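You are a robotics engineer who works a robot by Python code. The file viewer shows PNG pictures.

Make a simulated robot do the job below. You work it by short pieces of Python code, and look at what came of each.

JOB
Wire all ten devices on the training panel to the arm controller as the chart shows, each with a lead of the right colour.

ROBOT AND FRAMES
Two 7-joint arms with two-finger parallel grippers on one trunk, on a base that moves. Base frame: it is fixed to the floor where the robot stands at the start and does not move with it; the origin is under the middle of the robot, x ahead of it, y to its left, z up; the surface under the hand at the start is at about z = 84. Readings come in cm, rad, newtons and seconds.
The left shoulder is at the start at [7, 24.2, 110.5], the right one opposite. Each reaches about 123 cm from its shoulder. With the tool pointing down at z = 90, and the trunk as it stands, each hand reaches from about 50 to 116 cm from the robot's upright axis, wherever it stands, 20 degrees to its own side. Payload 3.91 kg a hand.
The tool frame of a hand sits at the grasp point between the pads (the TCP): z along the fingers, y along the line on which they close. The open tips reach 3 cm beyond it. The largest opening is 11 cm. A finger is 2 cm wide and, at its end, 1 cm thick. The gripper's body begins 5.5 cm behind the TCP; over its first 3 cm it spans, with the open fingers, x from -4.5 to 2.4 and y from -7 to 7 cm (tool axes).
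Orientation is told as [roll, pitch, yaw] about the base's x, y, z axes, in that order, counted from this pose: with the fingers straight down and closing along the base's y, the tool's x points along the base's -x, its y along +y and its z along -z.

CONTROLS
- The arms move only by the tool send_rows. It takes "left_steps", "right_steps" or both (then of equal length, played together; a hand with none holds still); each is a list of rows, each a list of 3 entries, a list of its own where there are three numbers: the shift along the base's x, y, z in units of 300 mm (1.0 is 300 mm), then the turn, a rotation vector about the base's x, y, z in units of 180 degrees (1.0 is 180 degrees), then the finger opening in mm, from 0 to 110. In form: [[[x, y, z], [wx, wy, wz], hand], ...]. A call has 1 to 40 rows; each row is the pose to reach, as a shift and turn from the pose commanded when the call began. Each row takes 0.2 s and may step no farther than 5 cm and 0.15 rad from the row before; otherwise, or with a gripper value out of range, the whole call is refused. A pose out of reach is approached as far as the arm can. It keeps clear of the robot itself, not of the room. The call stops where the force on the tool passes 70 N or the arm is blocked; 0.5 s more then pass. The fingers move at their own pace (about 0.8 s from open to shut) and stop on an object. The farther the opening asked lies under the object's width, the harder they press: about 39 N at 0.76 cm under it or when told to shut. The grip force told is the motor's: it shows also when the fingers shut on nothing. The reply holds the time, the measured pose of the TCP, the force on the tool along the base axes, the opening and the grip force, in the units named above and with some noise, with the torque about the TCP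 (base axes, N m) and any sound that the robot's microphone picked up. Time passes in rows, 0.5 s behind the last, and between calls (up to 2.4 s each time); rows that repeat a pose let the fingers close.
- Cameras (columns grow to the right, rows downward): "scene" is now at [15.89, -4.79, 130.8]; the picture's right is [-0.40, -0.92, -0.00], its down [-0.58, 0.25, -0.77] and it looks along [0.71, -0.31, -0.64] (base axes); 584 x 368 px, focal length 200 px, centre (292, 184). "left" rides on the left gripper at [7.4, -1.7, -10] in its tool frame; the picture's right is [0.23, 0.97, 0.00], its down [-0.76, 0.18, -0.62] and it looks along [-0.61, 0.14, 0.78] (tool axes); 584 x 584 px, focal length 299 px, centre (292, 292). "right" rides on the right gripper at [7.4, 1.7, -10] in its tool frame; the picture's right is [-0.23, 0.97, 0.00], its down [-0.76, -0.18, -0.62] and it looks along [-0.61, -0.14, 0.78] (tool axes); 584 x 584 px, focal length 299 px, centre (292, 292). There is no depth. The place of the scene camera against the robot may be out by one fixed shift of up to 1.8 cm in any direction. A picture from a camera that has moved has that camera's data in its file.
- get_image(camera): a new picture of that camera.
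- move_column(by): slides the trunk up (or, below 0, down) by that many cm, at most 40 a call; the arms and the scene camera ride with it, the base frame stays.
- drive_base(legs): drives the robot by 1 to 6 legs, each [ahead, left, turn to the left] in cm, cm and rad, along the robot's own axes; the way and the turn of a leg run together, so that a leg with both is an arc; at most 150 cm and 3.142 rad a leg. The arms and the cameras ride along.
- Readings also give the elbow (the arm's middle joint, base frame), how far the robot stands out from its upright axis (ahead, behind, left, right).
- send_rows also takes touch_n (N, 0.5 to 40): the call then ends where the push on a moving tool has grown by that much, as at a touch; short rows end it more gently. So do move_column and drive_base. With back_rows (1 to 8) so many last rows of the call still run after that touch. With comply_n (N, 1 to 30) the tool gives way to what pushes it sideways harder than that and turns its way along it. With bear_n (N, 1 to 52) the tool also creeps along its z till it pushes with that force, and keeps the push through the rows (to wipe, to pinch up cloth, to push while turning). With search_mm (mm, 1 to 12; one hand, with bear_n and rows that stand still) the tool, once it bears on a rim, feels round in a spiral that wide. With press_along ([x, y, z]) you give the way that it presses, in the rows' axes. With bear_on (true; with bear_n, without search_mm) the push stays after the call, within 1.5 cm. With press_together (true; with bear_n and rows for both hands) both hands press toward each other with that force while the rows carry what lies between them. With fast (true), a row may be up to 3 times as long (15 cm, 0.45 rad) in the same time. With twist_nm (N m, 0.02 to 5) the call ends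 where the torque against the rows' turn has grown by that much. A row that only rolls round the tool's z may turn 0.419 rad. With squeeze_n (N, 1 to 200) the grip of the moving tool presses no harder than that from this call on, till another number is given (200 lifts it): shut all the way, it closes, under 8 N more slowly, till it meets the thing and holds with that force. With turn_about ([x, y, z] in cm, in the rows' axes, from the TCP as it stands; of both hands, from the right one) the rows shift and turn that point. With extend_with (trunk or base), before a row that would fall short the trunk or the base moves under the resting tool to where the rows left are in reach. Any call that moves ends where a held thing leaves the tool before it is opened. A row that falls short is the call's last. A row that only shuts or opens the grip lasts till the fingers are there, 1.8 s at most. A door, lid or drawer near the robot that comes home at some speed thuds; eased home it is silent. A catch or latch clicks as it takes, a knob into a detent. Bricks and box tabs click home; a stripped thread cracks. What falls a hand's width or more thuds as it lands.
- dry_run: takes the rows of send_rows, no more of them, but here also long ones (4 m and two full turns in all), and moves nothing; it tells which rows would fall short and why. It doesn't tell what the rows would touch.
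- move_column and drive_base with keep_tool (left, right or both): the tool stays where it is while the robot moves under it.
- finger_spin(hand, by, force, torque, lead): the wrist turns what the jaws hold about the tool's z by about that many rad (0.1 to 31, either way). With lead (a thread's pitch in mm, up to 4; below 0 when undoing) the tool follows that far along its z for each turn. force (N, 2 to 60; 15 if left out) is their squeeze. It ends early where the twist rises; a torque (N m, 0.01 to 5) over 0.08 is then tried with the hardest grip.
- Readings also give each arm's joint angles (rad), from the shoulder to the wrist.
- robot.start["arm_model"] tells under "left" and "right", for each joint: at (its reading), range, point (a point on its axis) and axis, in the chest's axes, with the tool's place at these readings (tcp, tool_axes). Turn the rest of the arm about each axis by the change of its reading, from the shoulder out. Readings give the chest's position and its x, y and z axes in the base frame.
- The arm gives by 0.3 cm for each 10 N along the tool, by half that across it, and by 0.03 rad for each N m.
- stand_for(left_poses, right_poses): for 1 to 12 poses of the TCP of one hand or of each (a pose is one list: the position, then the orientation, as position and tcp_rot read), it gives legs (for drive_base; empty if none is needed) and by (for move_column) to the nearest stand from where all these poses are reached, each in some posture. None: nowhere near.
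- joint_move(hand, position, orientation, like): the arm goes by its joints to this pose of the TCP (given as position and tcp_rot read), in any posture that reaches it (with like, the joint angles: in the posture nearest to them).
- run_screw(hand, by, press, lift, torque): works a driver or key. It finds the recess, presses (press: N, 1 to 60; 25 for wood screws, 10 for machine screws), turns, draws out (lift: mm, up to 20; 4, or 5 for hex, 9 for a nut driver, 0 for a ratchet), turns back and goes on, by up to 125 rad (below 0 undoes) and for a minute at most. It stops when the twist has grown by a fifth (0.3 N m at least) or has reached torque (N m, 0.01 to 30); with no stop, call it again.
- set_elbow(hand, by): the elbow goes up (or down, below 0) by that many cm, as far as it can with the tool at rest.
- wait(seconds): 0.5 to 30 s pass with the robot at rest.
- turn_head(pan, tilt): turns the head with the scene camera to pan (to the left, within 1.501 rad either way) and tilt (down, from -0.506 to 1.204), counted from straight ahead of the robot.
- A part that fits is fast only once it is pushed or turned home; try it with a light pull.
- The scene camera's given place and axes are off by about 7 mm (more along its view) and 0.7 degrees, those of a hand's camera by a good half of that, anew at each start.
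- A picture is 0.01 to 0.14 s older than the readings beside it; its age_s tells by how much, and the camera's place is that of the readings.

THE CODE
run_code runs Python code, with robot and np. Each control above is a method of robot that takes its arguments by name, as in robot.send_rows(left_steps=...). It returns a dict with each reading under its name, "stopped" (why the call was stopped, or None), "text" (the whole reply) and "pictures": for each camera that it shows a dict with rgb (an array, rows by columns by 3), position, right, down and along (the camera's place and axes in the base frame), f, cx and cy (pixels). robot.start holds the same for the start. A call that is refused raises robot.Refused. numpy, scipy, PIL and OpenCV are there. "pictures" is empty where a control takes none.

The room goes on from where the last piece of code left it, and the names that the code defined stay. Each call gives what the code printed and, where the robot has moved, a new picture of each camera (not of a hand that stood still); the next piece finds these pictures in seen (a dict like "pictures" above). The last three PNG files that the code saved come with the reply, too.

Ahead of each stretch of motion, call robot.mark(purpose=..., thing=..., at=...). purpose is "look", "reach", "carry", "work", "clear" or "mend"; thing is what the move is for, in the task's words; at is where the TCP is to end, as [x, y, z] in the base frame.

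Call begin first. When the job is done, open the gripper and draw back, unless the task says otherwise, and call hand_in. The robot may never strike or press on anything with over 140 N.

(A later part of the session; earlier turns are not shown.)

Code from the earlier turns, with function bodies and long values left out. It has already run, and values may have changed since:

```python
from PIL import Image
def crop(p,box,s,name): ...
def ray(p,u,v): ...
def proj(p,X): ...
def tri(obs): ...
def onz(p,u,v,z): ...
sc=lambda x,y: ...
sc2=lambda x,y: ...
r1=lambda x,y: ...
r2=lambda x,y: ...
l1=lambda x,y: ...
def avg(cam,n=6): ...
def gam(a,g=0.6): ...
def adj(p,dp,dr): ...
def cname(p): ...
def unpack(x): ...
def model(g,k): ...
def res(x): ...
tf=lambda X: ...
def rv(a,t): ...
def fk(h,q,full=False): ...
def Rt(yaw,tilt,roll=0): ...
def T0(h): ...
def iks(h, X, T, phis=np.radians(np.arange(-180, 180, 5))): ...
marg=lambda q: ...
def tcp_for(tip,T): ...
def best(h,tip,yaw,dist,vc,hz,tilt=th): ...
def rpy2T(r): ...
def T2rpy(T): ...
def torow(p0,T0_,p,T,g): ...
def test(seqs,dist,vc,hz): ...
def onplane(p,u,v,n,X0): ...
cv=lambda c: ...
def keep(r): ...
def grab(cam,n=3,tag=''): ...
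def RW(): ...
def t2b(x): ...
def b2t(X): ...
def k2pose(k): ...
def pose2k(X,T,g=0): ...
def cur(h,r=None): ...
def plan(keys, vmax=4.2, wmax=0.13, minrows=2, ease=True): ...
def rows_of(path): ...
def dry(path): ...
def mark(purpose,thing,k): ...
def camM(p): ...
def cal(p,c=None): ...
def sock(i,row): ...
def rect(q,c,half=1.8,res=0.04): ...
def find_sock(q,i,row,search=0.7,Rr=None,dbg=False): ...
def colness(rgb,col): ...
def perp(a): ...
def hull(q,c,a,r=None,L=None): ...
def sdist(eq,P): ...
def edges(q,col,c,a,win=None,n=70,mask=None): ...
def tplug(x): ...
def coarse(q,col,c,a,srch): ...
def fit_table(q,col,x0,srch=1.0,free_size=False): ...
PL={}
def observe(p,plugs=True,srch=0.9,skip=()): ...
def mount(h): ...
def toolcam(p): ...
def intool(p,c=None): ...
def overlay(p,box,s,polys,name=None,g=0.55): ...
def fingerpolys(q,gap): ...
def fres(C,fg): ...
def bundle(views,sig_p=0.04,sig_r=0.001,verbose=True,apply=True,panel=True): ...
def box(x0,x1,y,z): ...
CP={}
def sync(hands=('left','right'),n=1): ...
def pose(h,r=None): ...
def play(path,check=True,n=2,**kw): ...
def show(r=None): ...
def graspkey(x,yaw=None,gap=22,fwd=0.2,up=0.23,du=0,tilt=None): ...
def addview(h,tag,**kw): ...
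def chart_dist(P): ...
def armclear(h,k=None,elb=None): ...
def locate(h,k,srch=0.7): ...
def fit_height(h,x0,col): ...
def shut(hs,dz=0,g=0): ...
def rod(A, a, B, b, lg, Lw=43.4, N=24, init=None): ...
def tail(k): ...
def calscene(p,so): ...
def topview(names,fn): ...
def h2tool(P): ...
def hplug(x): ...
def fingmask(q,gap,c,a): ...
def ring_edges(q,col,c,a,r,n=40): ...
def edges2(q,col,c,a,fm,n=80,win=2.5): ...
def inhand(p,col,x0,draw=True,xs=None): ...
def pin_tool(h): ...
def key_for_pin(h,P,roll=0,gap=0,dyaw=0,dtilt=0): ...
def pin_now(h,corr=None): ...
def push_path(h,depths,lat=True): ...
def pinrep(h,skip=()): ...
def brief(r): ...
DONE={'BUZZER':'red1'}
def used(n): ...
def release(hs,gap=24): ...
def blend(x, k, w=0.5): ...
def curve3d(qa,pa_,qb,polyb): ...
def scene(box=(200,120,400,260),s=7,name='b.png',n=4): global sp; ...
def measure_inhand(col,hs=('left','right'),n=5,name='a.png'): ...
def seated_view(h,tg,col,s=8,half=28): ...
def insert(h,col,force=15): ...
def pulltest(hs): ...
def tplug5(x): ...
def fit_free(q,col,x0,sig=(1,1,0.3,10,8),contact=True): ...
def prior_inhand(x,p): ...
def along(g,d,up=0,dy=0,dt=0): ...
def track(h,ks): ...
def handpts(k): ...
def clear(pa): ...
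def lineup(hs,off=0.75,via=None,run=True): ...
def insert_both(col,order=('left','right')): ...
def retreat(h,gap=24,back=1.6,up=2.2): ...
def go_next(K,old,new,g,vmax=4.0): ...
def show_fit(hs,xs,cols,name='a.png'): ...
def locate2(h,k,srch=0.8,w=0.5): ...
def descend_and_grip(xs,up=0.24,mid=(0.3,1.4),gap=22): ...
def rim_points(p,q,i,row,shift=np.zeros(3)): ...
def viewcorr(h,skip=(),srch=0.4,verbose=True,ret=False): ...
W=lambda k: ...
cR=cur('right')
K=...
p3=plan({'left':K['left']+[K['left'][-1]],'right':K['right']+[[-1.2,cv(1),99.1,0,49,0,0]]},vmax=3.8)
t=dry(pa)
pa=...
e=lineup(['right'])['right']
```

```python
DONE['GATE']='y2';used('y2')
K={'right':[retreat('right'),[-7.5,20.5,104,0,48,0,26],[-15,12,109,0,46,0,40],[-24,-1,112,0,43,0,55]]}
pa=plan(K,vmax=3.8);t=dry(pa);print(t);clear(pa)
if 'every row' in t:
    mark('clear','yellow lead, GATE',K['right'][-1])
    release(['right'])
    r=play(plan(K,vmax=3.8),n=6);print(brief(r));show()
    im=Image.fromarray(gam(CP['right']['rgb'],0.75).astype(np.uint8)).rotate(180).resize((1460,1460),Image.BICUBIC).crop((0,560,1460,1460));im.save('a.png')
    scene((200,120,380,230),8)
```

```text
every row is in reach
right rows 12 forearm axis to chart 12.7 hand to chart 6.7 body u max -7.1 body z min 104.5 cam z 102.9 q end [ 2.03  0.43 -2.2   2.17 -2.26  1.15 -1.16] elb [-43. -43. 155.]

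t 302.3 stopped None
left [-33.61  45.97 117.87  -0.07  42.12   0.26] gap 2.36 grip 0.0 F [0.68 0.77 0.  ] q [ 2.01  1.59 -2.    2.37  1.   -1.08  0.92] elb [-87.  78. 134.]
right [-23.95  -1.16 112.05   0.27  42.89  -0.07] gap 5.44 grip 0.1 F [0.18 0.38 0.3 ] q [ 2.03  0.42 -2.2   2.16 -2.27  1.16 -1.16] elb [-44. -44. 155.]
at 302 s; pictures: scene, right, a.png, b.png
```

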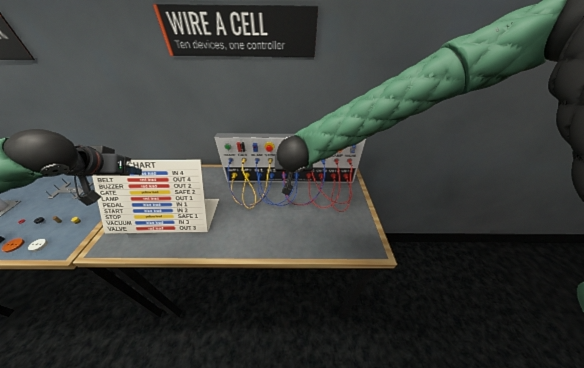

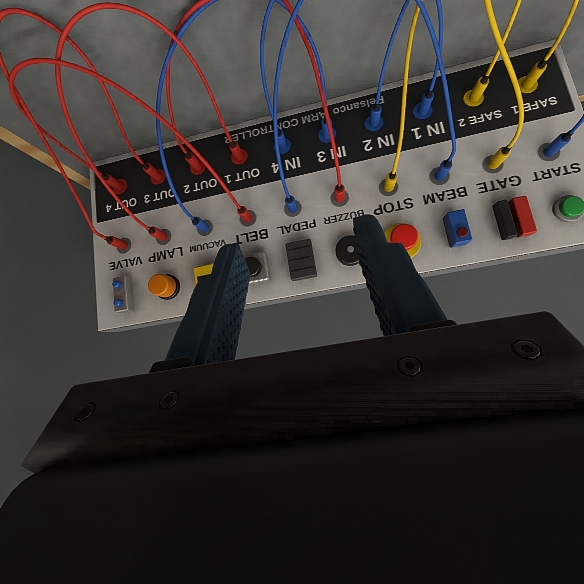

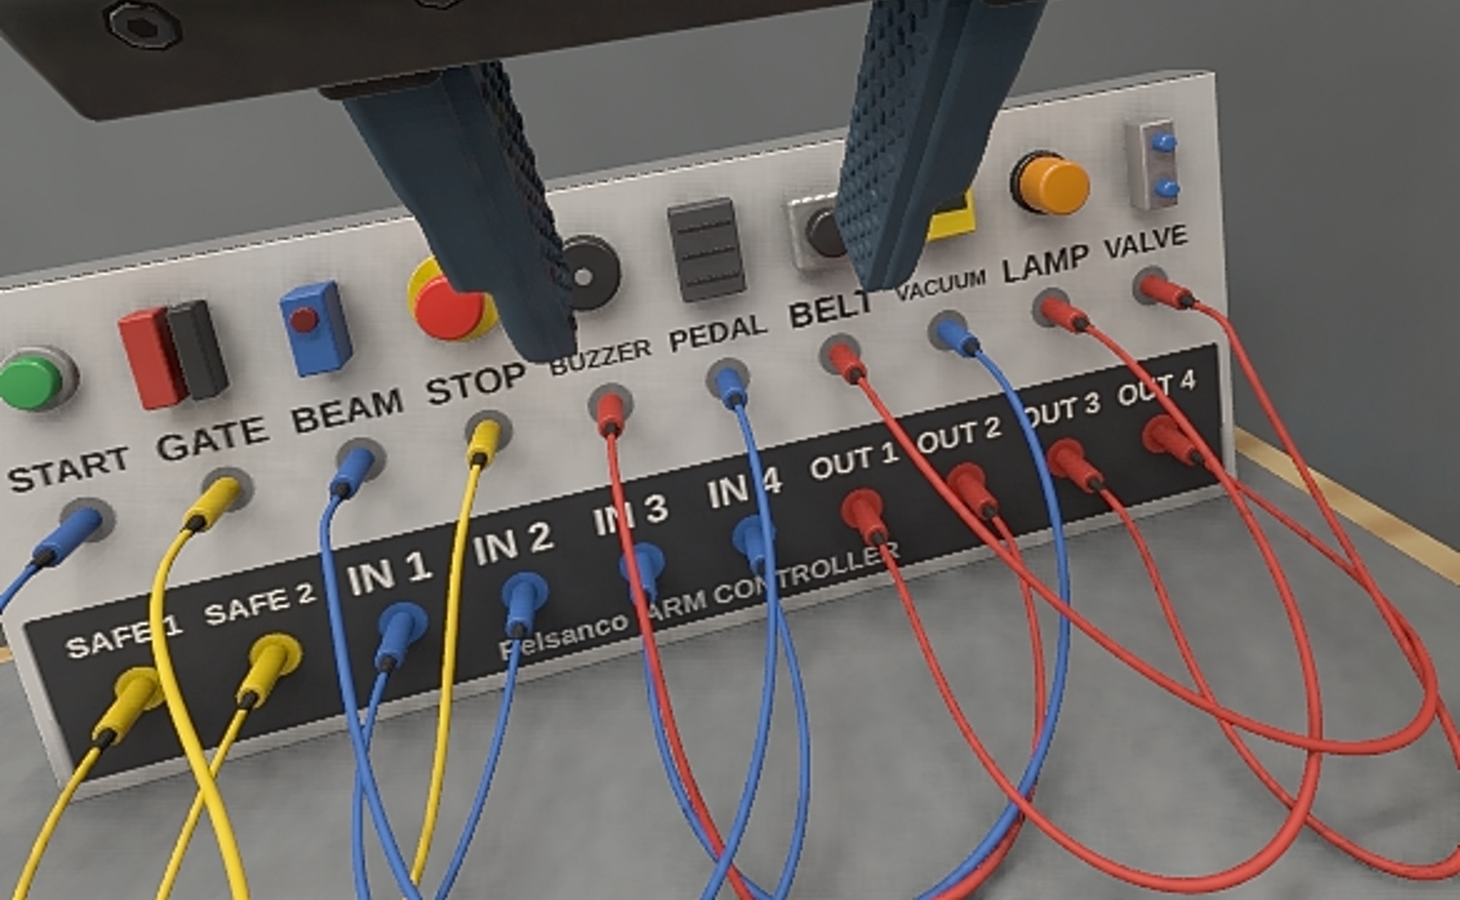

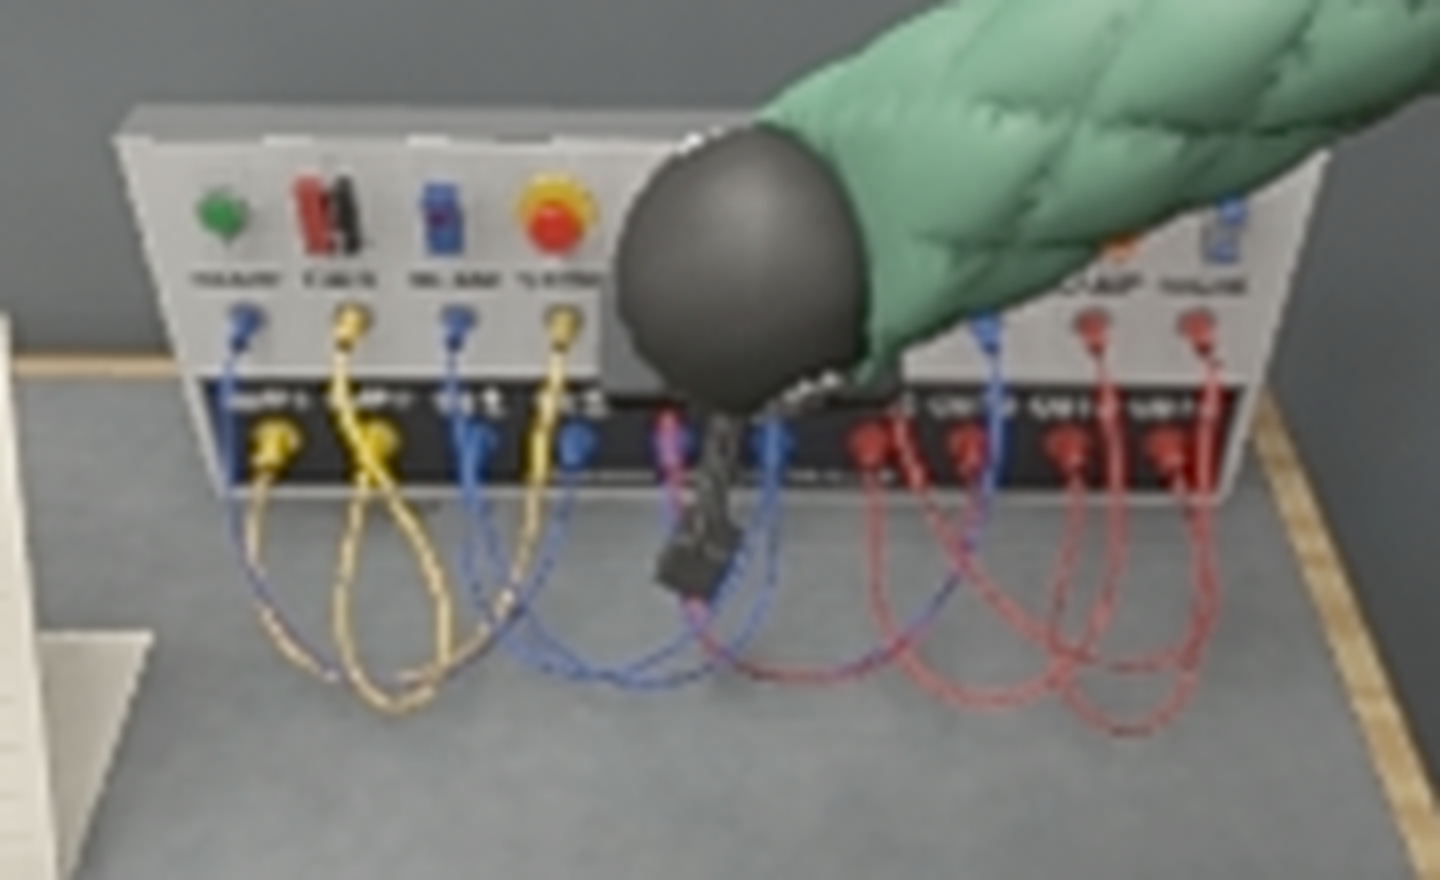

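```python
sync(n=8)
p=CP['right'];q=cal(p)
res=viewcorr('right',verbose=True,ret=True)
qq=res[1] if isinstance(res,tuple) else q
an=np.linspace(0,2*np.pi,40);ring=np.c_[0*an,np.cos(an),np.sin(an)]
rows=[]
for row in 'ul':
    ims=[]
    for i in range(10):
        c=t2b(sock(i,row)+[-1.3,0,0]);a=RW()[:,0];m=np.clip(proj(qq,c).astype(int),22,562)
        im=overlay(p,(m[0]-22,m[1]-22,m[0]+22,m[1]+22),7,[(hull(qq,c,a)[0],(255,255,255),True),(proj(qq,t2b(sock(i,row)+ring*1.2)),(0,255,0),True)],g=0.6)
        ims.append(np.array(im)[::-1,::-1])
    rows+= [np.hstack(ims[:5]),np.hstack(ims[5:])]
Image.fromarray(np.vstack(rows)).save('a.png')
scene((85,150,215,240),10)
print(DONE,PL)
```

```text
right rims [(2, 'l', 11), (3, 'l', 10), (4, 'l', 8), (9, 'l', 5), (0, 'u', 18), (1, 'u', 16), (2, 'u', 16), (3, 'u', 14), (4, 'u', 11), (5, 'u', 11), (7, 'u', 5), (8, 'u', 5), (9, 'u', 11)] corr [ 0.    0.02 -0.02] rms 0.23 [0.01 0.01]
{'VACUUM': 'blue2', 'BUZZER': 'red1', 'STOP': 'y1', 'START': 'blue1', 'VALVE': 'r2', 'LAMP': 'r3', 'BELT': 'r4', 'BEAM': 'b3', 'PEDAL': 'b4', 'GATE': 'y2'} {}
at 302 s; pictures: a.png, b.png
```

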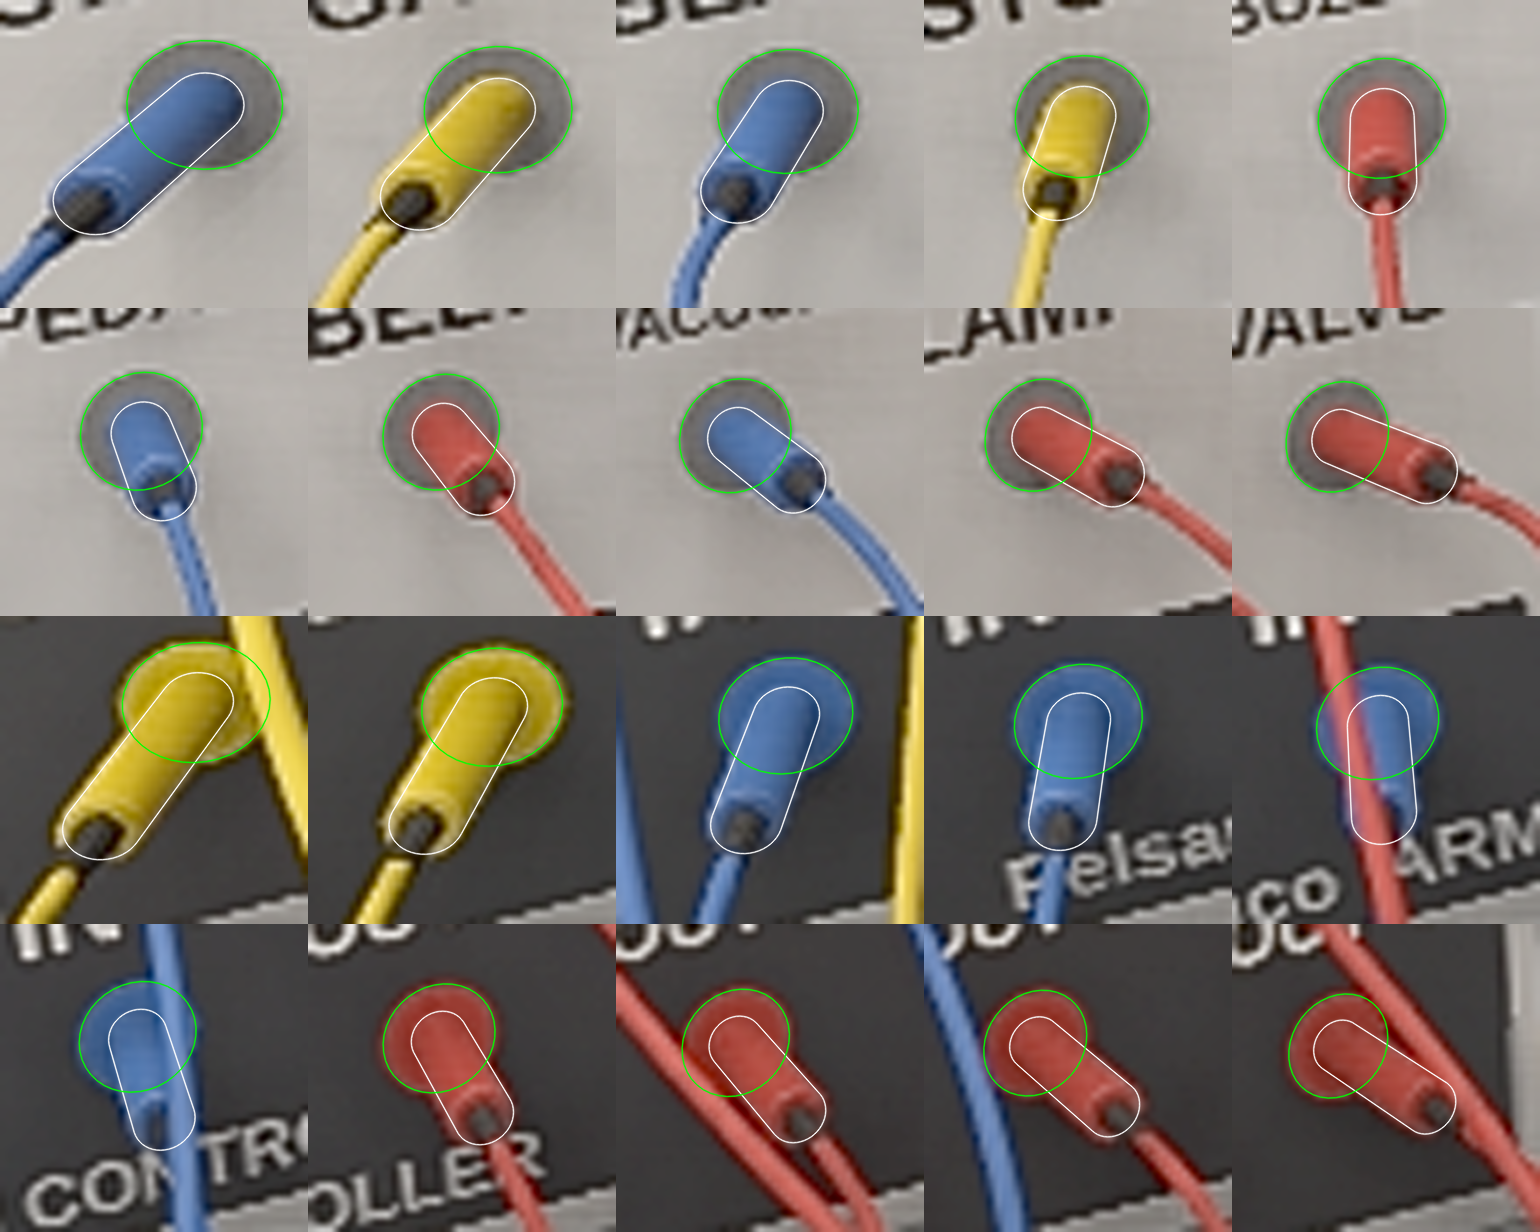

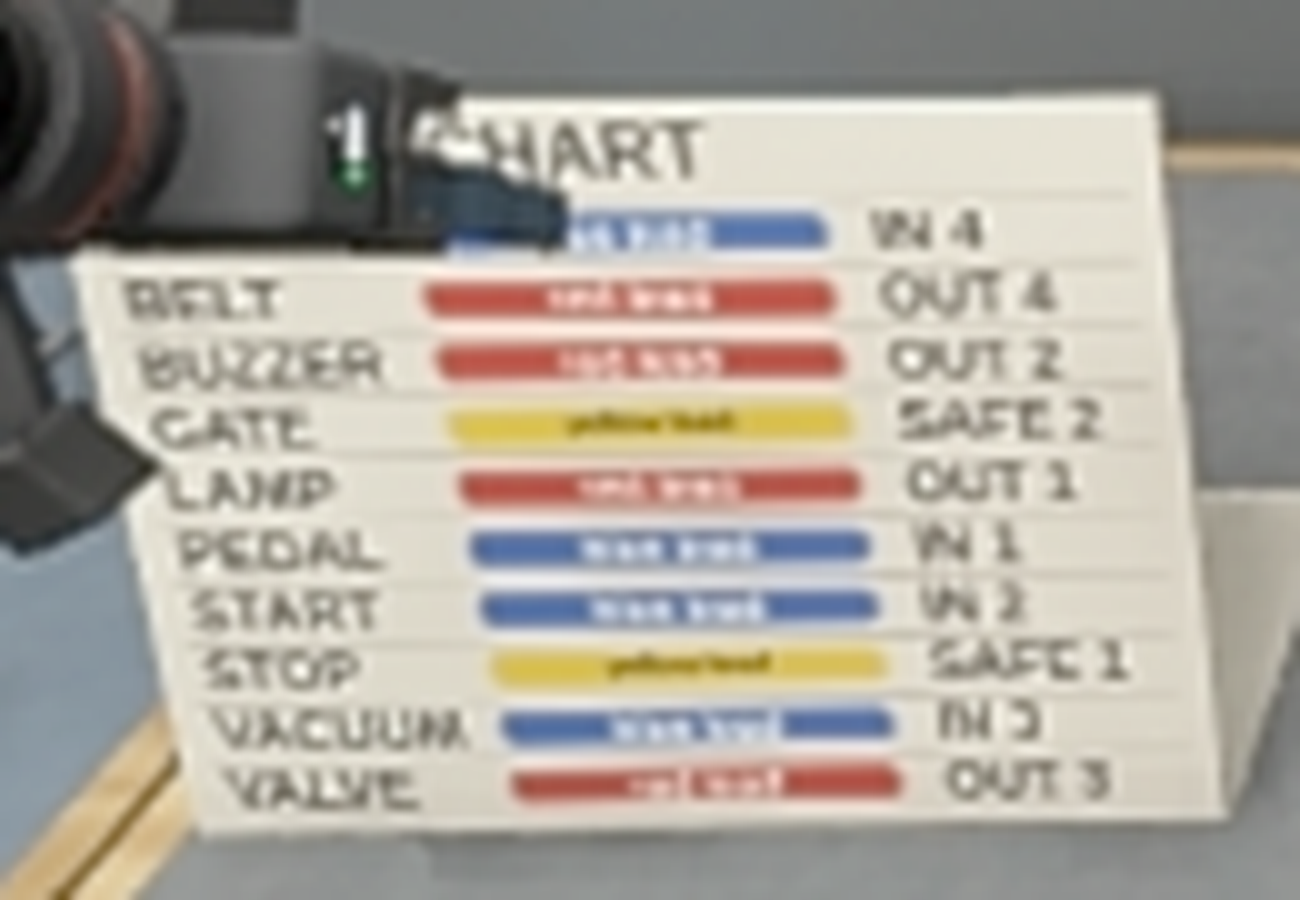

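Request:
hand_in()

```text
Handed in.
```

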